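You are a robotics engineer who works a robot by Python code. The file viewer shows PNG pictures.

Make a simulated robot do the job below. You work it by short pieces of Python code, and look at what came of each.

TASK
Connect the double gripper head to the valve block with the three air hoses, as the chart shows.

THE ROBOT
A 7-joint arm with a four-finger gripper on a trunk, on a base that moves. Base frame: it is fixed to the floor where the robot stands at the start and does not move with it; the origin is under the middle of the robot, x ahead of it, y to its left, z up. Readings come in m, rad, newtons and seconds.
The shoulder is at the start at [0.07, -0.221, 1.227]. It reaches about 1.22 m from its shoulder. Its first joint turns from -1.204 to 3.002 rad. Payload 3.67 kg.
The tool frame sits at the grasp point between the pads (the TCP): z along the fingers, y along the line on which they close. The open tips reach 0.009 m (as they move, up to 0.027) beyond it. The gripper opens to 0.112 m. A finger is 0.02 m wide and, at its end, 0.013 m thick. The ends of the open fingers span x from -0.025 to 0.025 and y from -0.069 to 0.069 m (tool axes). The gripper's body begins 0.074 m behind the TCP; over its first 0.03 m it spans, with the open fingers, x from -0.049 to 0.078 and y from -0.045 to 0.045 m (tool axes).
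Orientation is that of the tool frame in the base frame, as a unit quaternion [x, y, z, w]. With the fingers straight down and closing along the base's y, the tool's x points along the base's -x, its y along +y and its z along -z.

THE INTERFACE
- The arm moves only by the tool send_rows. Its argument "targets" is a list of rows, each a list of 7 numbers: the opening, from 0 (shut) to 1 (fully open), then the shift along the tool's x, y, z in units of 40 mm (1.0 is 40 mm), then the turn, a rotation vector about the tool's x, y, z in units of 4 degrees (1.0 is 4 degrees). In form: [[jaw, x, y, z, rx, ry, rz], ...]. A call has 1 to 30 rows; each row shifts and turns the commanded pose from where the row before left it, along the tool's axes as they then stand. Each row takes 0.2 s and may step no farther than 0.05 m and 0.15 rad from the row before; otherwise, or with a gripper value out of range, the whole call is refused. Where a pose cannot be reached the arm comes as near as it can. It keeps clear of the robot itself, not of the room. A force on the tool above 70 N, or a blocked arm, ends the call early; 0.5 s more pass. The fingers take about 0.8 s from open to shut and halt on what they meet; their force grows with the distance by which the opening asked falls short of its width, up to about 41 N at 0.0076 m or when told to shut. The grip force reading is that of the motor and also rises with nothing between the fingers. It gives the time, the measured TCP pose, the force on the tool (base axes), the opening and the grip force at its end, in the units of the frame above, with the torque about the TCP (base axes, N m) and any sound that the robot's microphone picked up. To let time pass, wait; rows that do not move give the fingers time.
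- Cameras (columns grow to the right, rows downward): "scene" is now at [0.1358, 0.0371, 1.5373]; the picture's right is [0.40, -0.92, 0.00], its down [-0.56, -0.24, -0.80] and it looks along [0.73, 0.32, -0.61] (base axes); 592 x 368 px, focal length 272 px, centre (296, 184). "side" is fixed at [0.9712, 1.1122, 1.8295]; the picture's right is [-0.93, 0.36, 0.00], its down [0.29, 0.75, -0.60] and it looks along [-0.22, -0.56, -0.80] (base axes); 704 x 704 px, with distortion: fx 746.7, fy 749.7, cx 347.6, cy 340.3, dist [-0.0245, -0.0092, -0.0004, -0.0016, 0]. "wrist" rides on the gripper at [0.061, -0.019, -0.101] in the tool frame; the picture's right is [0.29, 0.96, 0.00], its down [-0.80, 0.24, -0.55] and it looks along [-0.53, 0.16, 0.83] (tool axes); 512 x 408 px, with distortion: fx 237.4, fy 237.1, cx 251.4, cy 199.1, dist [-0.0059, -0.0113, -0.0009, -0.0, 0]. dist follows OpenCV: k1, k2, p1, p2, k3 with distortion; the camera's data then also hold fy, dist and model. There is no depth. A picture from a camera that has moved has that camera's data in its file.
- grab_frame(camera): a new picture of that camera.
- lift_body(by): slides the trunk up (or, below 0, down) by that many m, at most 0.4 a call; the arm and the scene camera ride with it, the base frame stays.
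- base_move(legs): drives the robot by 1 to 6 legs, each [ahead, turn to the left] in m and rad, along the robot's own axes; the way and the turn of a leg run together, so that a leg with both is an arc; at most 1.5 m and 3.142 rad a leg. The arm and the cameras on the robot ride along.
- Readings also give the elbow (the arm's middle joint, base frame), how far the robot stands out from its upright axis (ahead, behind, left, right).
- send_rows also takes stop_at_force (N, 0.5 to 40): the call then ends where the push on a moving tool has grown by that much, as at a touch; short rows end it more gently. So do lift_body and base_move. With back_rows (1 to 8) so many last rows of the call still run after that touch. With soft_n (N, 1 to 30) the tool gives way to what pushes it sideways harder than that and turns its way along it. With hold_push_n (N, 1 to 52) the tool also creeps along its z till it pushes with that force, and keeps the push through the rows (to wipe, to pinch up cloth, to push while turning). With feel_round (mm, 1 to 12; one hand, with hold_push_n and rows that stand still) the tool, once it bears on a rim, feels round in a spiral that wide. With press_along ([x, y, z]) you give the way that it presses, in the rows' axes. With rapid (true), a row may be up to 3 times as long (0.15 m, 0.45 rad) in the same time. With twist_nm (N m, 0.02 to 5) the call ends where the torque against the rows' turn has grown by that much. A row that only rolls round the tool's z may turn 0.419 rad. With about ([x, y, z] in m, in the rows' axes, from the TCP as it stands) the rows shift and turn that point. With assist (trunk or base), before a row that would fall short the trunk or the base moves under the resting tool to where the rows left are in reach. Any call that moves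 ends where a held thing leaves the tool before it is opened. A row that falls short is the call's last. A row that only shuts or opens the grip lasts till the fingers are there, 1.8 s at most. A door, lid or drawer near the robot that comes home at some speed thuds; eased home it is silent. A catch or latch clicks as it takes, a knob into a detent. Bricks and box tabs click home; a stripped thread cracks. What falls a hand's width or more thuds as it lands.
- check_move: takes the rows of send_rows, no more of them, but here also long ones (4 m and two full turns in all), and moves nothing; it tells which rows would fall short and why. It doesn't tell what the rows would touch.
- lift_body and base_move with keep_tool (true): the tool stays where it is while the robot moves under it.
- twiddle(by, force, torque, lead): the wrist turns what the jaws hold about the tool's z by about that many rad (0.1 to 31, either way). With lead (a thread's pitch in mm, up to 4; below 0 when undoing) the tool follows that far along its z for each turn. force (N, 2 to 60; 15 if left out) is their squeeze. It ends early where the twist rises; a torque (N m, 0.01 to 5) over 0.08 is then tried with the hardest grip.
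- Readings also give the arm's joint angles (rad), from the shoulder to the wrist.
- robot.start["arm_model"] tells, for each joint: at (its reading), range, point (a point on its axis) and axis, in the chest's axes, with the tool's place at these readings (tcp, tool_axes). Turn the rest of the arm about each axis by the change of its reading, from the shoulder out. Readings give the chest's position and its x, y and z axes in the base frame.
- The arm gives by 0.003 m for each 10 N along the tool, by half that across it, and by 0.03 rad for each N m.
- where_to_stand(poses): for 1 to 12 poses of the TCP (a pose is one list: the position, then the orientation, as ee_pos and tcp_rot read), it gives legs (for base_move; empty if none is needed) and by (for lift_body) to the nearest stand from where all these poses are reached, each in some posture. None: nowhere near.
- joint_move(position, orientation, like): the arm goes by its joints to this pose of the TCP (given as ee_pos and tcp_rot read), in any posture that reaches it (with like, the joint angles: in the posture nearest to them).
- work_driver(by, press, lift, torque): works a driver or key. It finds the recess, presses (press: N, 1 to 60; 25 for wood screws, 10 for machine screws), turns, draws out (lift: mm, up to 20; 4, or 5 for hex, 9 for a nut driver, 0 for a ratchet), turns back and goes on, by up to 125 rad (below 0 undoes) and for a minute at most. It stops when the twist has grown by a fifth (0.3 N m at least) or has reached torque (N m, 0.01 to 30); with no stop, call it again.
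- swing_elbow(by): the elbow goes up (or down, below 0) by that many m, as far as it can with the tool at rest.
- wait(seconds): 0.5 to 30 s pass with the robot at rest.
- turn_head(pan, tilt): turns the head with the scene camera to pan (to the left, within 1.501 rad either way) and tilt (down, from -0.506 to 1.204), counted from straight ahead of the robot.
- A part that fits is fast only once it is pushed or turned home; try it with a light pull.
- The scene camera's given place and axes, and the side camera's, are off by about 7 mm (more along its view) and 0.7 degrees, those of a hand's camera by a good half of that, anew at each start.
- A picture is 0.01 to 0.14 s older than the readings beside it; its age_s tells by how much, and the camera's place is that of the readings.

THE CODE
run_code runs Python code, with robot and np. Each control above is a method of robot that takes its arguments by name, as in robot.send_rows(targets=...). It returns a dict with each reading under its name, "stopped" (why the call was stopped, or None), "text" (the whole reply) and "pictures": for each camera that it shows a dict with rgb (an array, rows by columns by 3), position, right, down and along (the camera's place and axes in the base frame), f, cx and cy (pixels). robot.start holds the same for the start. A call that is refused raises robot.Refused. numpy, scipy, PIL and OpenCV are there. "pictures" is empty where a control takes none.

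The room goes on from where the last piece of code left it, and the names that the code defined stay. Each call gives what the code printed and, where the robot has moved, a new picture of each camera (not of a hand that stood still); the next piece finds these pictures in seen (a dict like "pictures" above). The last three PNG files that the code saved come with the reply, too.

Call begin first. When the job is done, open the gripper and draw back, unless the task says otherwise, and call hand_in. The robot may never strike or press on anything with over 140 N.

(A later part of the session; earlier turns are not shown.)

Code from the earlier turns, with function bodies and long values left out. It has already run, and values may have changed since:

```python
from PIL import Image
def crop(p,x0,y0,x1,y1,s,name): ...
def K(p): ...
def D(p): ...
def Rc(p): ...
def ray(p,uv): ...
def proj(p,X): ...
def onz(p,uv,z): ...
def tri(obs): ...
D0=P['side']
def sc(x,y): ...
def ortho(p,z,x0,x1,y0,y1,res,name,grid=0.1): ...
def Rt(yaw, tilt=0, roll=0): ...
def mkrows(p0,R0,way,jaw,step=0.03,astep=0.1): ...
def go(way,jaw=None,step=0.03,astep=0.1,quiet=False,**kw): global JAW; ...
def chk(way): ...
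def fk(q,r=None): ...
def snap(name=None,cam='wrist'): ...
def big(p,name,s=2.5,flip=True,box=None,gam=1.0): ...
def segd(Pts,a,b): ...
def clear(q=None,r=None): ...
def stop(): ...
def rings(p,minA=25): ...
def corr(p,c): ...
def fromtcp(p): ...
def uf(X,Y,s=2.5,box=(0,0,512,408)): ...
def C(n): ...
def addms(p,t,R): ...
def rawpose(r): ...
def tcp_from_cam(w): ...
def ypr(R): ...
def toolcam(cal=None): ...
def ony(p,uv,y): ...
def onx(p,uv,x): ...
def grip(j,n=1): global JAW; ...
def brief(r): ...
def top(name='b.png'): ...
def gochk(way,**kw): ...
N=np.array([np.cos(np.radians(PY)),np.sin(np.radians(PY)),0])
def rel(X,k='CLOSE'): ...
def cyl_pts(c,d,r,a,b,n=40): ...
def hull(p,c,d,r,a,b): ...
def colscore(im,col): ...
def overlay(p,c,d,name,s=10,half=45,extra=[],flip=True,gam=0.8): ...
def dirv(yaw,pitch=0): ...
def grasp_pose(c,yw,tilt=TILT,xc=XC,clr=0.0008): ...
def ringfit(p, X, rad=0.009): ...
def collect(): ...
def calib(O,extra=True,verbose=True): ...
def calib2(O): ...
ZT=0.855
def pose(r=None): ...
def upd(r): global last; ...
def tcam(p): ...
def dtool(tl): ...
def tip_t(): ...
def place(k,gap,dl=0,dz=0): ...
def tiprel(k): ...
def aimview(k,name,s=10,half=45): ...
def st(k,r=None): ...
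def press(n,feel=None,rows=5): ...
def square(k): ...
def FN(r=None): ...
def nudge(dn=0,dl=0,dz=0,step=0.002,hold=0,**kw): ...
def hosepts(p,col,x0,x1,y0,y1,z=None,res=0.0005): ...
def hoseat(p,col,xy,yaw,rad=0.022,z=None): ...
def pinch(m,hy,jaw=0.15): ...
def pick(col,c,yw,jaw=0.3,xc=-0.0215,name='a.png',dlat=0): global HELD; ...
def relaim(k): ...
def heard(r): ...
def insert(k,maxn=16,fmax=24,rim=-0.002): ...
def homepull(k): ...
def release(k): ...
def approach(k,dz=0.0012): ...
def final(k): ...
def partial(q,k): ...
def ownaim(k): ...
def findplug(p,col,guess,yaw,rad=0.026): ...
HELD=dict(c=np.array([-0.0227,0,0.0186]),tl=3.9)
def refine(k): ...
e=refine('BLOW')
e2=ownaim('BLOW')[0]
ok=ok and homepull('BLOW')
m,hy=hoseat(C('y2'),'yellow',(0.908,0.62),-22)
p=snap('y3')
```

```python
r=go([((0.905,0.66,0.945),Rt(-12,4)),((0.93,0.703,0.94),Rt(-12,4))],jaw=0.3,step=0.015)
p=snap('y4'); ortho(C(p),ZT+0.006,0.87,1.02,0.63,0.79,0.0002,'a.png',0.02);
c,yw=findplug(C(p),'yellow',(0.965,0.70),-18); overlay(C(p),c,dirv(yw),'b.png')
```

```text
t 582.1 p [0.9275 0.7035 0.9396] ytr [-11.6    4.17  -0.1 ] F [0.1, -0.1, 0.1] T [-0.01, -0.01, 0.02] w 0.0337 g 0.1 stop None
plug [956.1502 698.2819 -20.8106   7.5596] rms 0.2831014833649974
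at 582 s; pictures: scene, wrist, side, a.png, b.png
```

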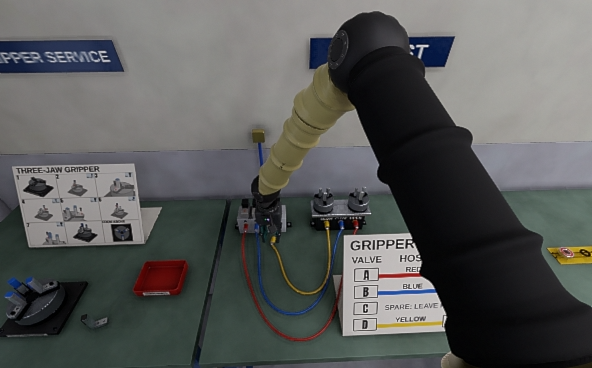

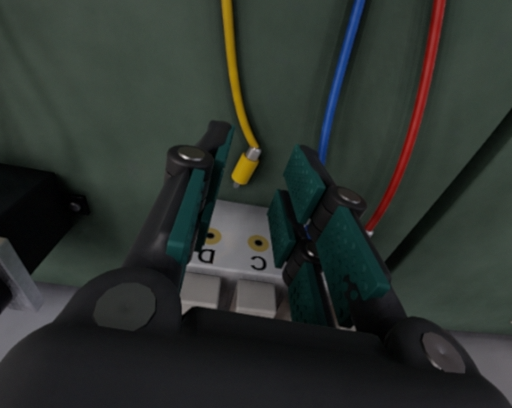

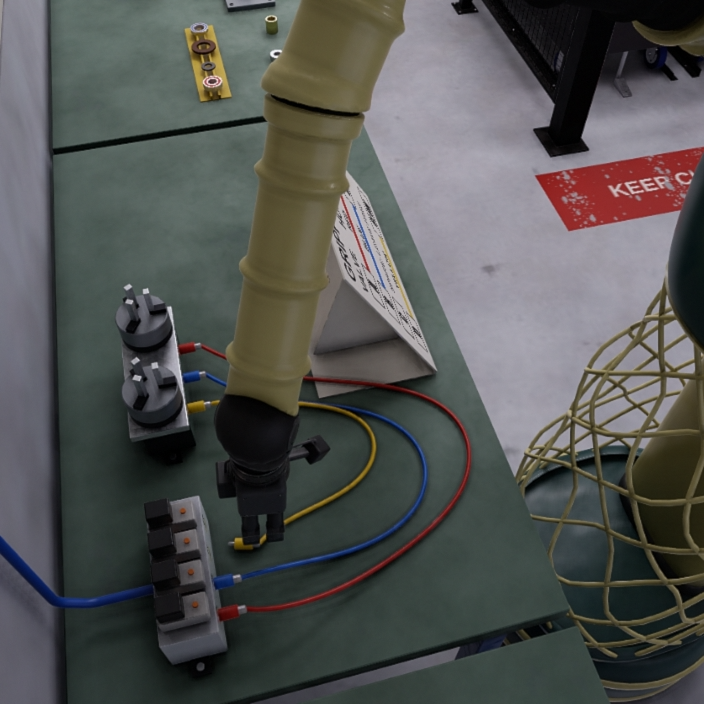

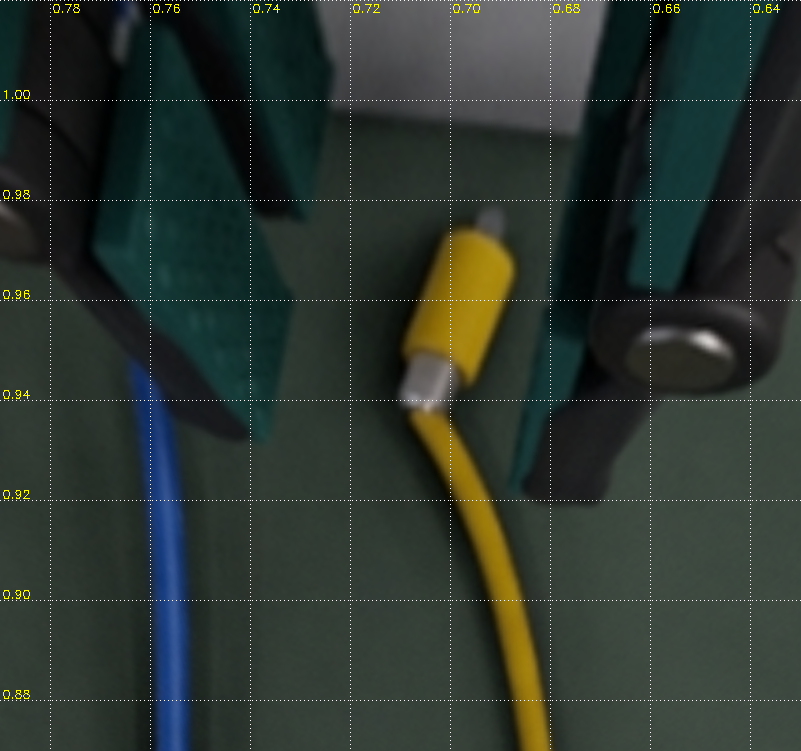

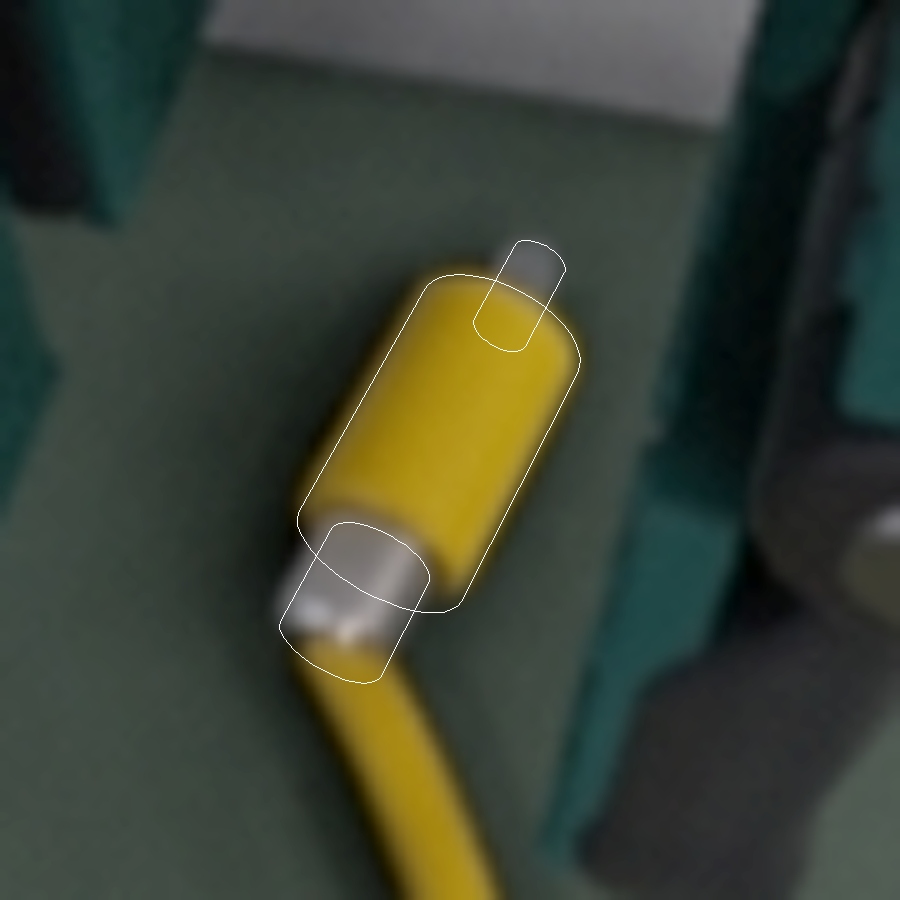

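```python
def pick2(col,c,yw,gy,jaw=0.3,xc=-0.0215,name='a.png'):
    global HELD
    gp,gR,ct=grasp_pose(c,gy,xc=xc)
    go((gp+[0,0,0.018],gR),jaw=jaw,step=0.012)
    p=snap(); c,yw2=findplug(C(p),col,c,yw); a=overlay(C(p),c,dirv(yw2),None,s=6,half=45)
    gp,gR,ct=grasp_pose(c,gy,xc=xc)
    r=go((gp,gR),step=0.003,stop_at_force=3); p0=snap()
    grip(0.0); p1=snap()
    t,R=pose(); t0,R0=tcp_from_cam(p0); ct=R.T@(c-(t+t0)/2); print('in hand',ct); ct[1]=0
    HELD=dict(c=ct,tl=ypr(R)[1])
    go([(t+[0,0,0.012],gR),(t-0.015*N+[0,0,0.04],gR)],step=0.01); p2=snap('held')
    b=overlay(tcam(p0),ct,dtool(HELD['tl']),None,s=6,half=45,gam=0.6)
    d=overlay(tcam(p2),ct,dtool(HELD['tl']),None,s=6,half=45,gam=0.6)
    Image.fromarray(np.hstack([a,b,d])).save(name); print(HELD,clear())
pick2('yellow',c,yw,-7,jaw=0.33,xc=-0.021)
```

```text
t 583.6 p [0.9369 0.7003 0.899 ] ytr [-7.16  3.77  0.18] F [-0.5, -0.3, 0.4] T [0.01, 0.02, -0.01] w 0.0364 g 0.0 stop None
  off by 0.0035 m 0.3 deg
plug [959.2635 698.4017 -20.7958   7.6841] rms 0.29997281592199304
t 585.8 p [0.9357 0.7004 0.8788] ytr [-7.12  3.81  0.17] F [0.0, -0.3, 0.9] T [0.0, 0.02, -0.03] w 0.0364 g 0.0 stop stopped in row 7: the force on the tool changed by as much as was asked; the commanded pose now lies on the row's line, as far along as the tool got
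t 586.3 p [0.9358 0.7    0.8785] ytr [-7.12  3.78  0.16] F [-0.2, -0.3, -0.3] T [-0.02, -0.01, -0.01] w 0.0149 g 40.5 stop None ('mean force', [-0.18, -0.1, 0.72])
in hand [-0.0224  0.0011  0.0176]
t 588.0 p [0.9212 0.7024 0.9175] ytr [-7.13  4.23  0.17] F [-0.7, 0.5, -0.3] T [0.0, 0.0, 0.01] w 0.0149 g 41.0 stop None
{'c': array([-0.0224,  0.    ,  0.0176]), 'tl': np.float64(3.78)} {'upper': np.float64(0.349), 'fore': np.float64(0.162), 'hand': np.float64(0.18), 'cam': np.float64(0.182)}
at 588 s; pictures: scene, wrist, side, a.png
```

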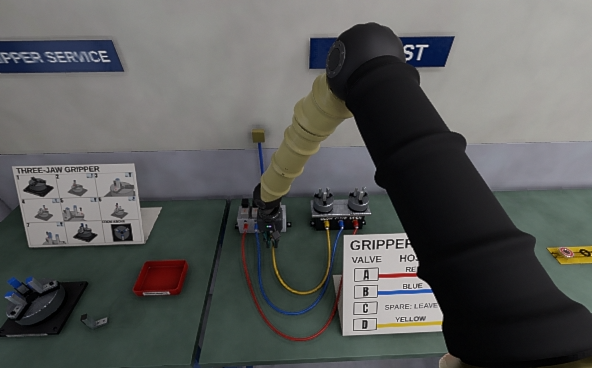

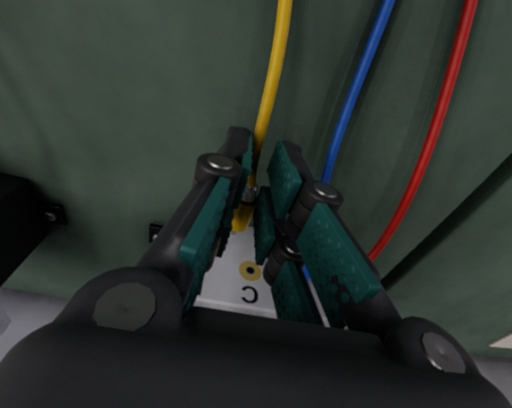

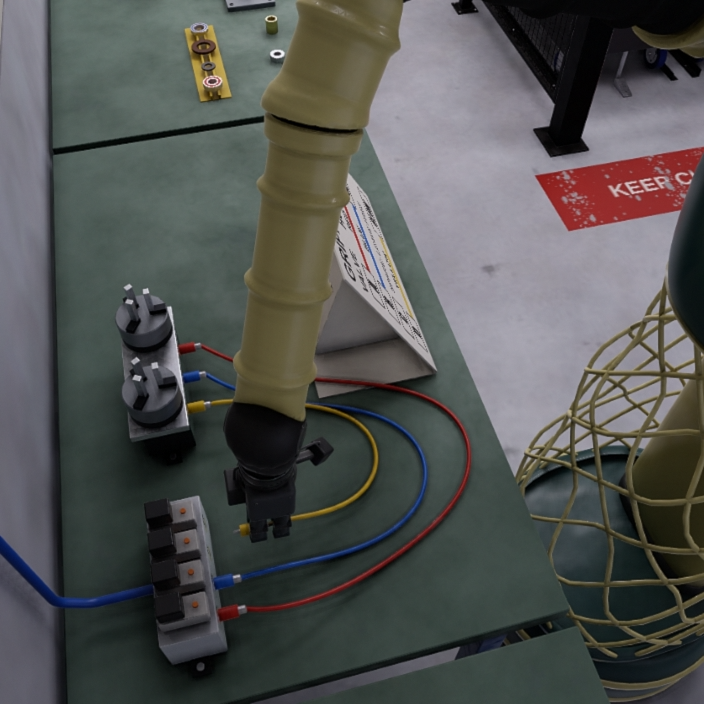

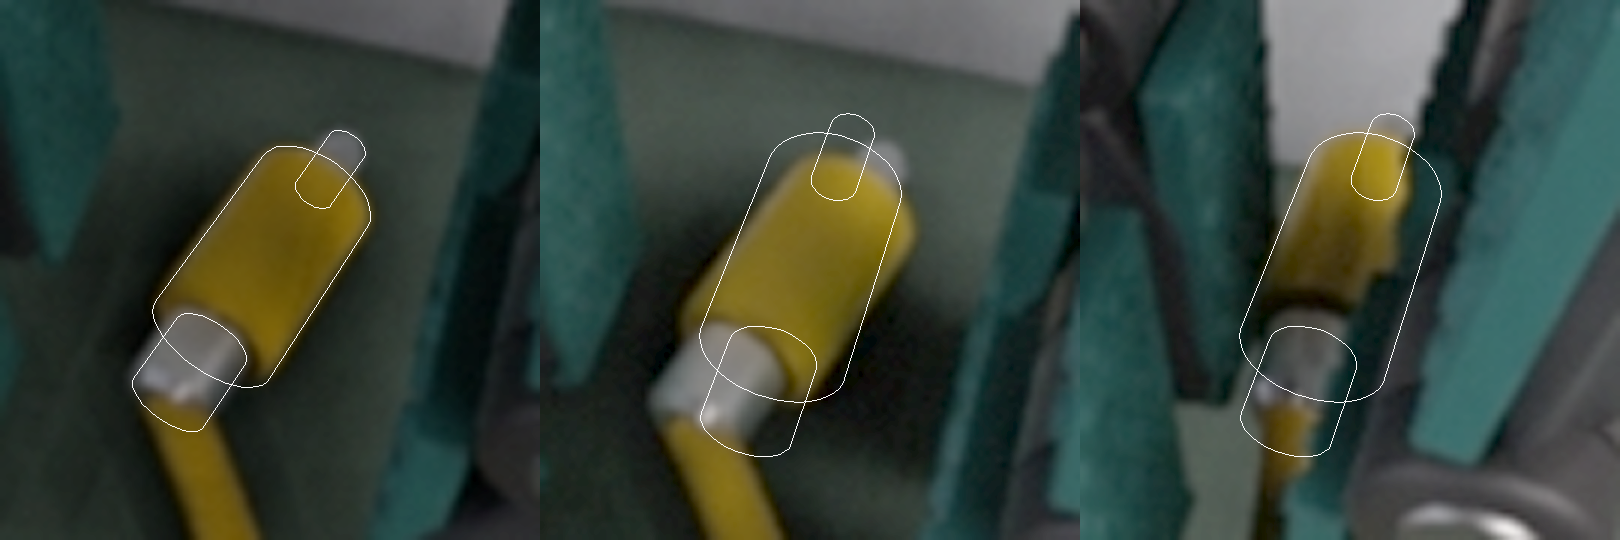

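```python
HELD=dict(c=np.array([-0.0228,0,0.0178]),tl=3.9)
approach('D')
e=refine('D')
```

```text
t 588.8 p [0.9196 0.6839 0.9211] ytr [-6.2   3.7  -0.32] F [-0.5, -0.4, -0.2] T [0.0, -0.01, 0.02] w 0.0149 g 40.5 stop None
  tip rel mm [-35.86   0.39   1.92]
{'upper': np.float64(0.349), 'fore': np.float64(0.153), 'hand': np.float64(0.169), 'cam': np.float64(0.168)}
t 589.9 p [0.944  0.682  0.9212] ytr [-6.19  4.15  0.16] F [-0.1, -0.8, 0.8] T [-0.03, 0.02, -0.01] w 0.0149 g 40.7 stop None
  tip rel mm [-11.24   1.35   2.34]
{'upper': np.float64(0.339), 'fore': np.float64(0.158), 'hand': np.float64(0.182), 'cam': np.float64(0.181)}
  tip [-16.7   0.9   1. ] ring [ 0.  -0.6  0.4] 38.0 rel [-16.7   1.5   0.6]
  tip [-23.5   1.5   1.7] ring [ 0.   0.4 -0.2] 41.5 rel [-23.5   1.1   1.9]
  tip [-18.6   0.2   1.8] ring [ 0.  -0.4  0.2] 38.6 rel [-18.6   0.6   1.6]
  tip [-13.9  -0.1   1.9] ring [ 0.  -1.   0.8] 35.0 rel [-13.9   0.9   1.1]
  tip [-11.1  -0.6   2.2] ring [ 0.  -1.   0.4] 34.9 rel [-11.1   0.4   1.8]
[-16.7764   0.9021   1.4166 -16.7764   0.3821   1.7366]
at 595 s; pictures: scene, wrist, side, a.png
```

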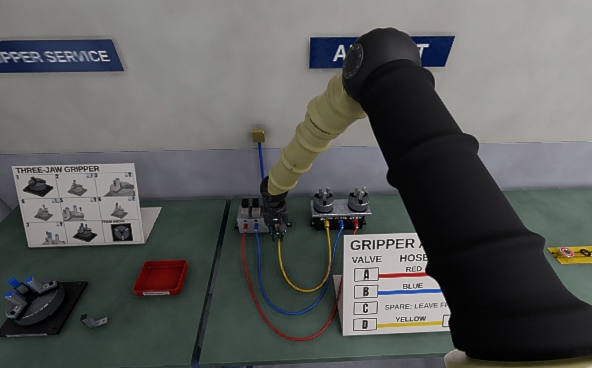

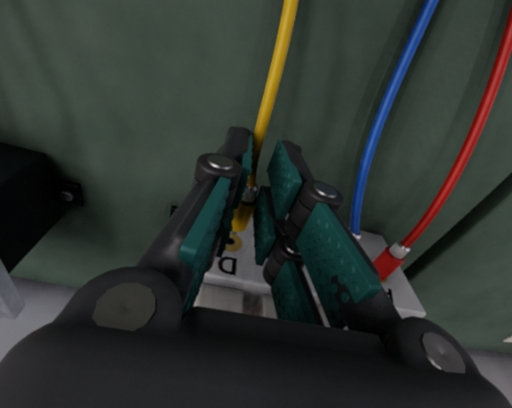

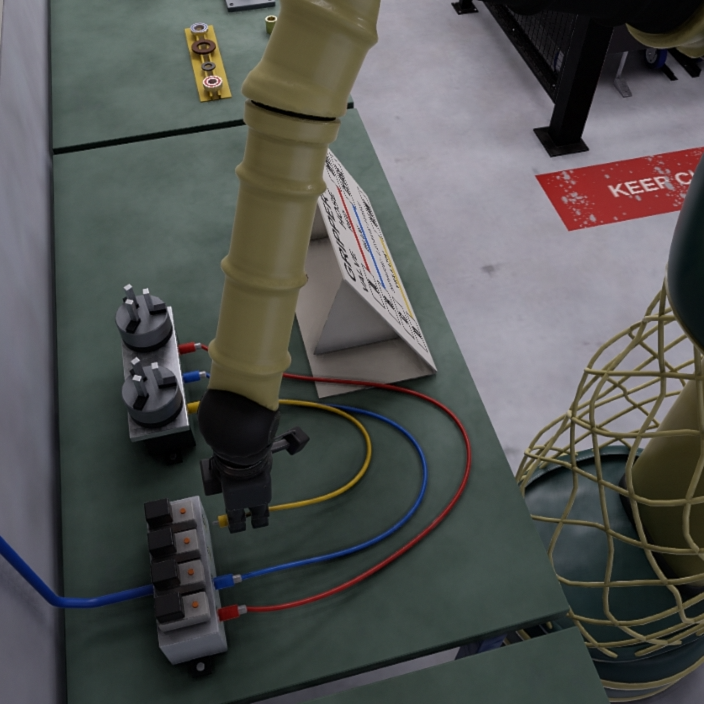

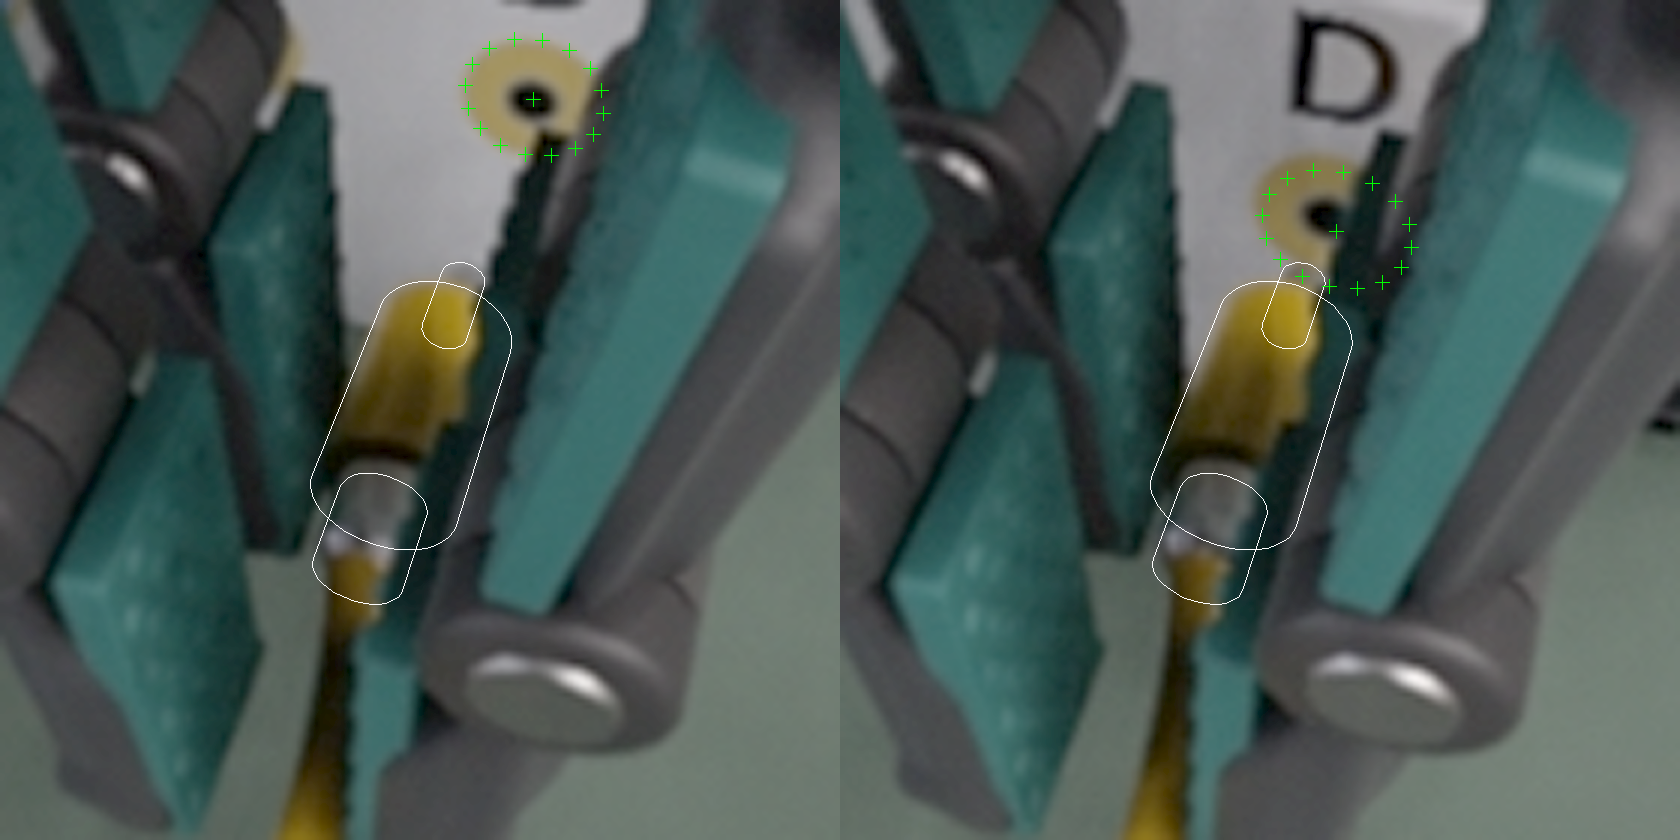

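```python
nudge(0.005,-0.0007,0.0002,hold=2); st('D')
ok=insert('D',26); ok=ok and homepull('D'); print(ok)
aimview('D','a.png');
```

```text
t 596.4 tip [-6.6 -1.1  0.7] F nlz [ 0.1 -0.  -0.1] T [0.01, 0.0, -0.05] w 0.0149 stop 
t 597.3 tip [-6.6 -0.2  2.7] F nlz [-0.2 -0.1  0.1] T [0.02, -0.04, 0.01] w 0.0149 stop 
t 598.2 tip [-4.4 -0.3  0.8] F nlz [ 0.3 -0.  -0.4] T [0.03, 0.04, -0.01] w 0.0149 stop 
t 599.1 tip [-3.3 -1.2  1.6] F nlz [-0.3 -0.  -0.3] T [-0.03, 0.01, 0.02] w 0.0149 stop 
t 600.1 tip [-3.1 -1.4  2.1] F nlz [-0.4  0.1 -0.2] T [0.02, 0.03, 0.0] w 0.0149 stop 
t 600.9 tip [-1.6  0.2  2.6] F nlz [-2.   1.4  0.2] T [0.01, 0.01, 0.06] w 0.0149 stop 
t 601.8 tip [-1.2  0.2  2.6] F nlz [-2.9  0.6  0.6] T [0.04, 0.03, 0.07] w 0.0149 stop 
t 602.7 tip [-0.7  0.1  1.7] F nlz [-4.5  0.4  0.4] T [0.03, 0.08, 0.06] w 0.0149 stop 
t 603.6 tip [-0.3  0.2  1.8] F nlz [-6.   0.8  0.3] T [0.05, 0.1, 0.06] w 0.0149 stop 
t 604.5 tip [-0.3  0.4  1.9] F nlz [-6.5  0.6  0.2] T [0.0, 0.13, 0.01] w 0.0149 stop 
t 605.4 tip [ 0.8 -0.   1.7] F nlz [-8.   0.7  0.3] T [0.03, 0.14, 0.02] w 0.0149 stop 
t 606.3 tip [1.6 0.9 1.4] F nlz [-10.1   0.2   0.5] T [0.05, 0.16, 0.03] w 0.0149 stop 
t 607.2 tip [1.5 0.2 1.1] F nlz [-11.    0.1   2.4] T [0.05, 0.12, 0.01] w 0.0149 stop 
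t 608.1 tip [ 2.7 -0.1  1.6] F nlz [-12.7   0.5   1.5] T [0.01, 0.19, 0.0] w 0.0149 stop 
t 609.0 tip [ 2.8 -0.1  1.6] F nlz [-13.7  -0.1   1.5] T [0.02, 0.24, 0.03] w 0.0149 stop 
t 609.9 tip [3.5 0.3 1.5] F nlz [-14.9   0.5   0. ] T [0.03, 0.31, 0.03] w 0.0149 stop 
t 610.8 tip [ 5.9 -0.6  2. ] F nlz [-11.8  -0.1   1. ] T [0.04, 0.19, 0.04] w 0.0149 stop  ('heard', 'snap')
t 611.7 tip [6.5 0.2 2.6] F nlz [-12.    0.3   1.3] T [-0.01, 0.18, -0.01] w 0.0149 stop 
t 612.6 tip [6.8 0.  2. ] F nlz [-12.3   0.4   1.6] T [0.04, 0.19, 0.0] w 0.0149 stop 
t 613.5 tip [ 6.8 -0.   2. ] F nlz [-14.1   0.1   1.6] T [0.03, 0.24, 0.01] w 0.0149 stop 
t 614.4 tip [6.8 0.5 2.4] F nlz [-16.8   0.2   1.8] T [0.01, 0.24, -0.04] w 0.0149 stop 
t 615.3 tip [6.7 0.5 2.3] F nlz [-13.6  -0.2   1.6] T [0.04, 0.18, -0.03] w 0.0149 stop 
t 616.2 tip [6.8 0.4 1.1] F nlz [-8.7  0.4  0.8] T [0.04, 0.15, 0.0] w 0.0149 stop 
t 617.1 tip [ 6.6 -0.2  1.4] F nlz [-3.5  1.   0. ] T [0.05, 0.06, 0.0] w 0.0149 stop 
t 618.0 tip [ 6.6 -1.2  0.7] F nlz [-1.4 -1.4  0.5] T [-0.07, 0.05, -0.03] w 0.0149 stop 
t 618.9 tip [ 6.6 -1.2  0.8] F nlz [-0.8 -0.5  0.5] T [-0.02, 0.05, -0.08] w 0.0149 stop 
t 619.8 tip [6.1 1.4 1.4] F nlz [ 3.6  0.6 -0.1] T [-0.02, -0.06, -0.02] w 0.0149 stop 
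t 620.7 tip [ 7.4 -0.3  2.7] F nlz [ 6.  -0.  -0.4] T [0.0, -0.08, -0.03] w 0.0149 stop 
holds
True
  tip rel mm [ 7.38 -0.34  2.7 ]
at 621 s; pictures: scene, wrist, side, a.png
```

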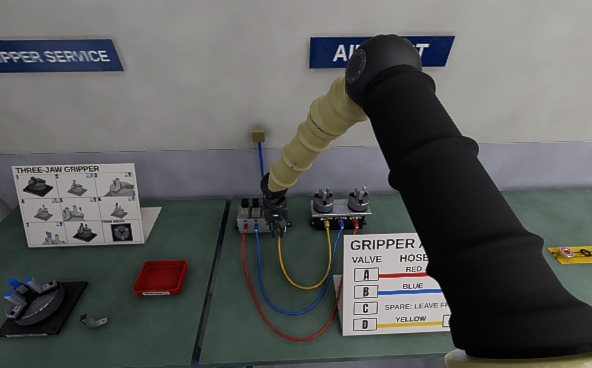

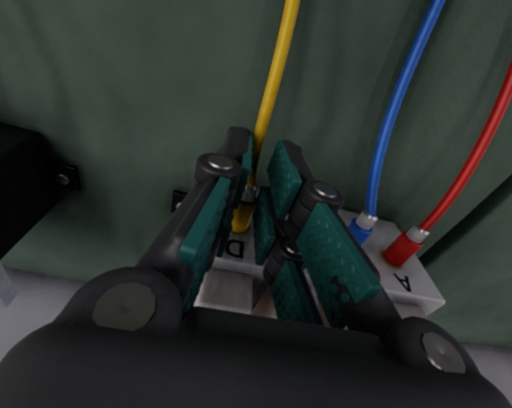

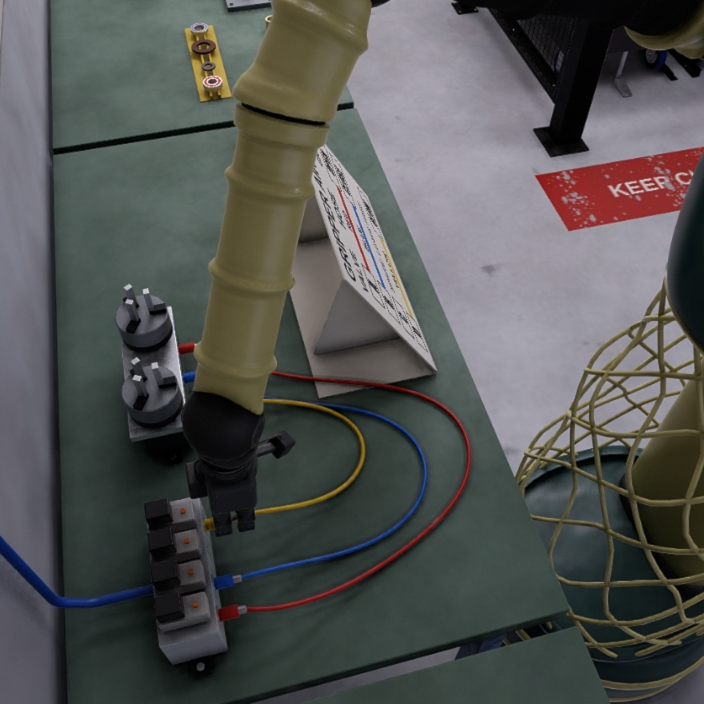

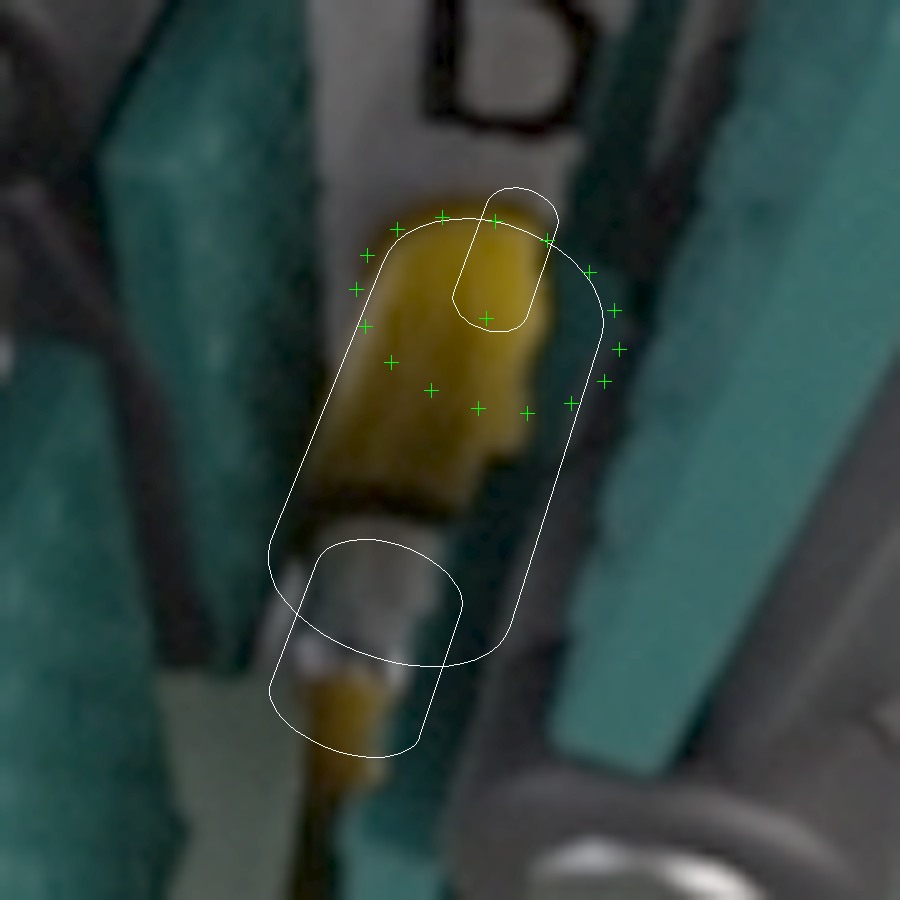

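```python
release('D')
r=gochk([(np.array([0.92,0.70,1.0]),Rt(-6,8)),(np.array([0.92,0.73,0.985]),Rt(-6,15))],jaw=1.0,step=0.015); big(snap('end1'),'a.png',2.5,gam=0.8)
r=gochk([(np.array([0.91,0.60,1.01]),Rt(-10,5)),(np.array([0.90,0.44,0.98]),Rt(-10,6))],step=0.02); print(clear()); big(snap('end2'),'b.png',2.5,gam=0.8)
r=gochk([(np.array([0.90,0.50,1.12]),Rt(-6,0)),(np.array([0.86,0.62,1.28]),Rt(-6,0)),(np.array([0.58,0.98,1.36]),Rt(-4,0))],step=0.025); print(clear())
r=upd(robot.wait(seconds=3)); brief(r)
ps=snap(cam='side'); Image.fromarray(np.hstack([D0['rgb'],ps['rgb']]).astype(np.uint8)).save('c.png')
```

```text
t 621.4 tip [ 7.3 -1.1  2.9] F nlz [2.5 0.4 0.4] T [-0.01, -0.05, 0.05] w 0.0149 stop 
t 622.0 p [0.9599 0.6791 0.9201] ytr [-6.21  3.97  0.32] F [-1.5, 0.2, -0.2] T [0.03, -0.01, 0.0] w 0.0244 g 0.1 stop None ('mean force', [1.01, -0.01, 0.24])
t 624.6 p [0.9376 0.6807 0.9573] ytr [-6.19  3.9   0.24] F [-0.4, 0.0, 0.2] T [0.01, 0.04, 0.0] w 0.0244 g 0.1 stop None
t 626.6 p [0.9219 0.7293 0.9843] ytr [-6.13 14.98 -0.22] F [0.9, 0.2, 0.3] T [-0.02, 0.02, 0.03] w 0.112 g 0.0 stop None
t 630.4 p [0.9008 0.4403 0.9804] ytr [-9.68  6.17 -0.17] F [0.5, -0.3, 0.8] T [0.05, 0.0, 0.01] w 0.112 g 0.1 stop None
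{'upper': np.float64(0.4), 'fore': np.float64(0.101), 'hand': np.float64(0.081), 'cam': np.float64(0.059)}
t 638.4 p [0.5804 0.981  1.3599] ytr [-4.26 -0.    0.24] F [0.3, 0.8, 0.2] T [0.01, -0.02, 0.01] w 0.112 g 0.0 stop None
{'upper': np.float64(0.494), 'fore': np.float64(0.585), 'hand': np.float64(0.519), 'cam': np.float64(0.568)}
t 641.4 p [0.5805 0.9815 1.3597] ytr [-4.25 -0.04  0.27] F [0.3, -0.3, 0.5] T [0.02, 0.0, 0.01] w 0.112 g 0.1 stop None ('mean force', [0.01, 0.01, 0.07])
at 641 s; pictures: scene, wrist, side, a.png, b.png, c.png
```

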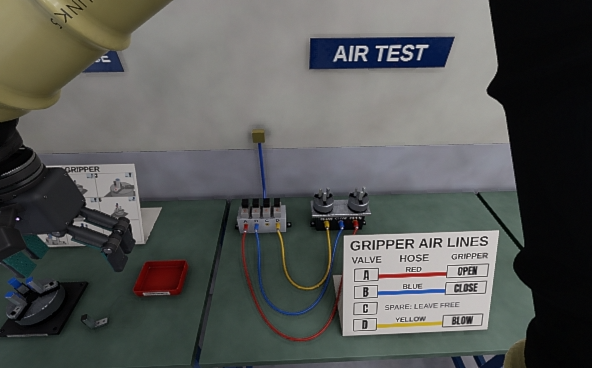

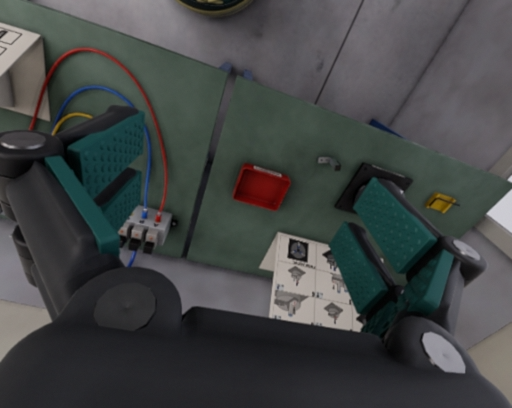

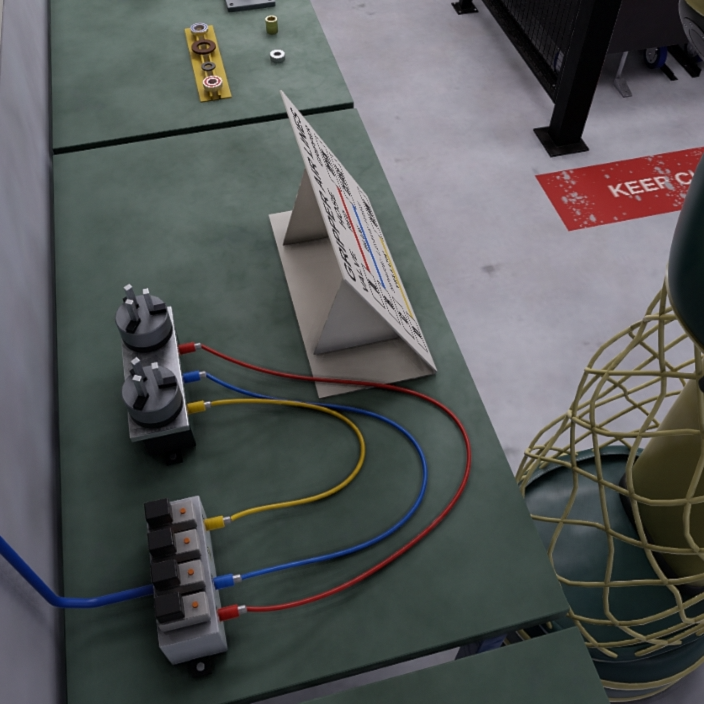

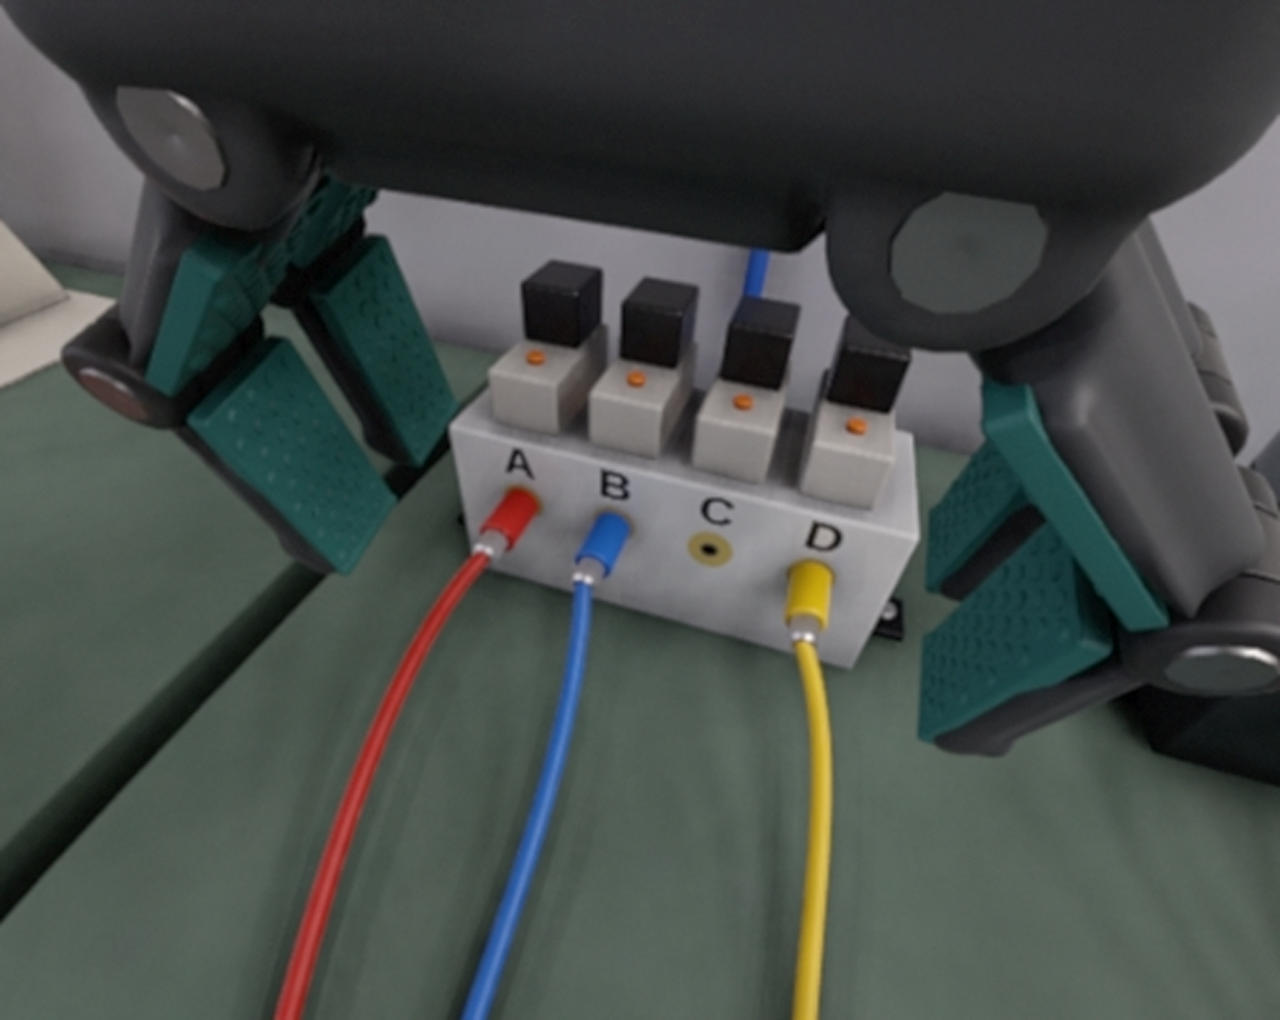

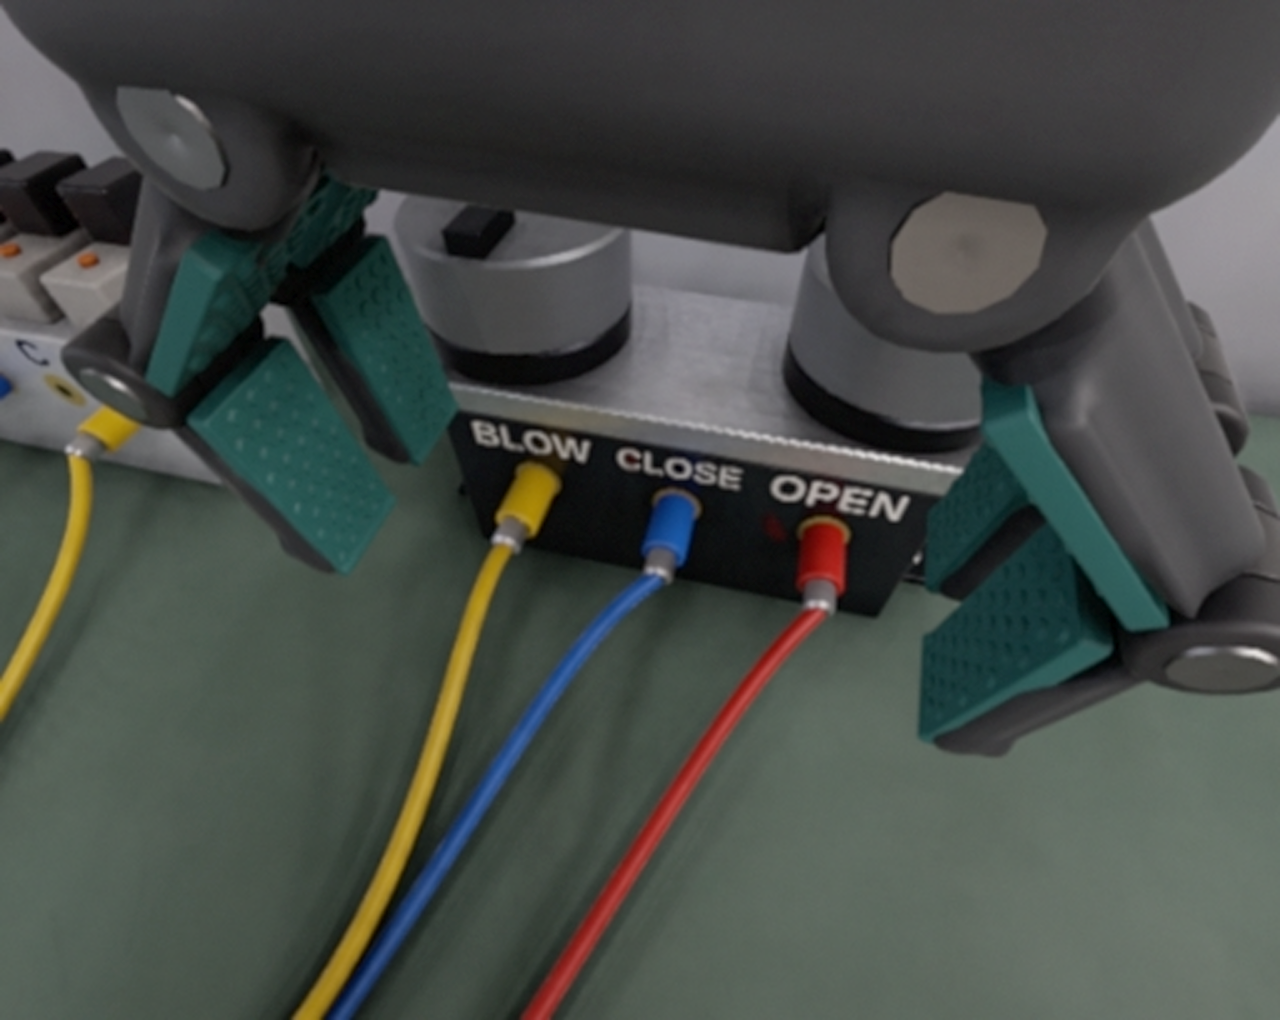

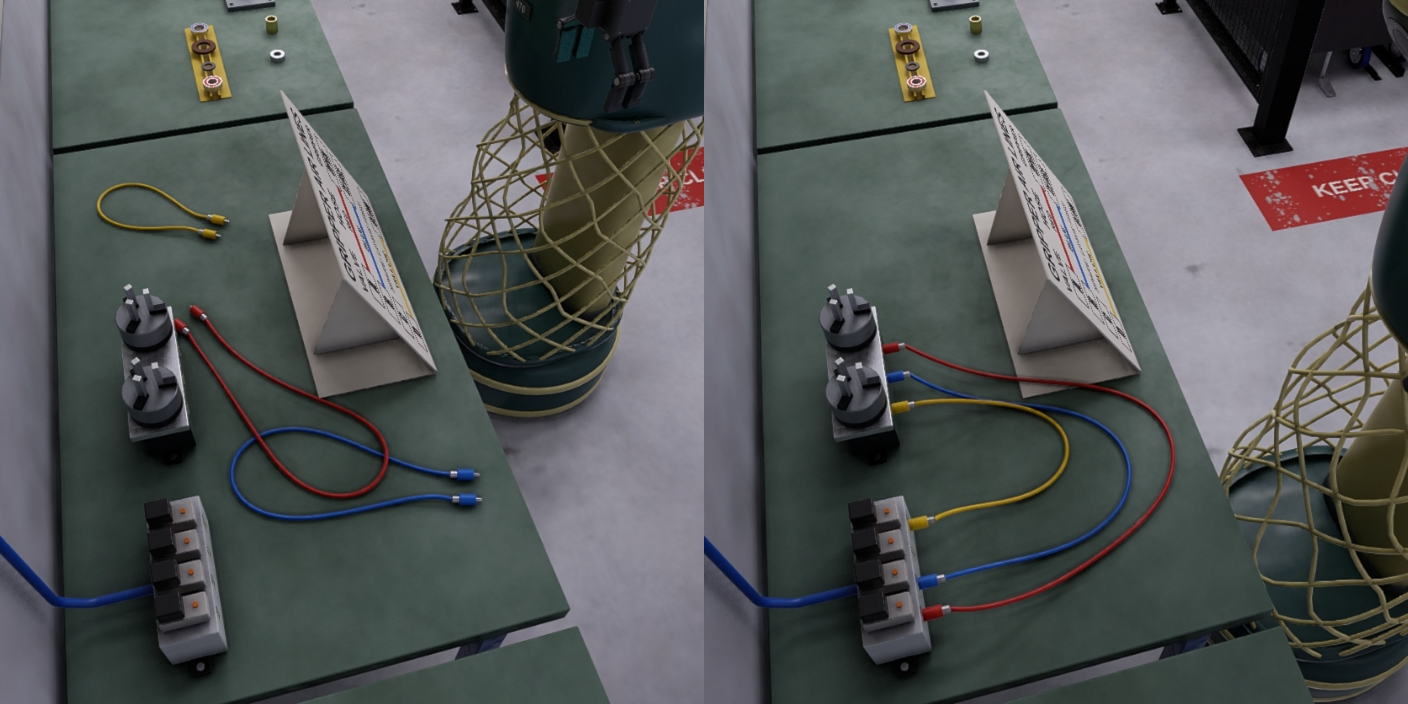

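Request:
hand_in()

```text
Handed in.
```

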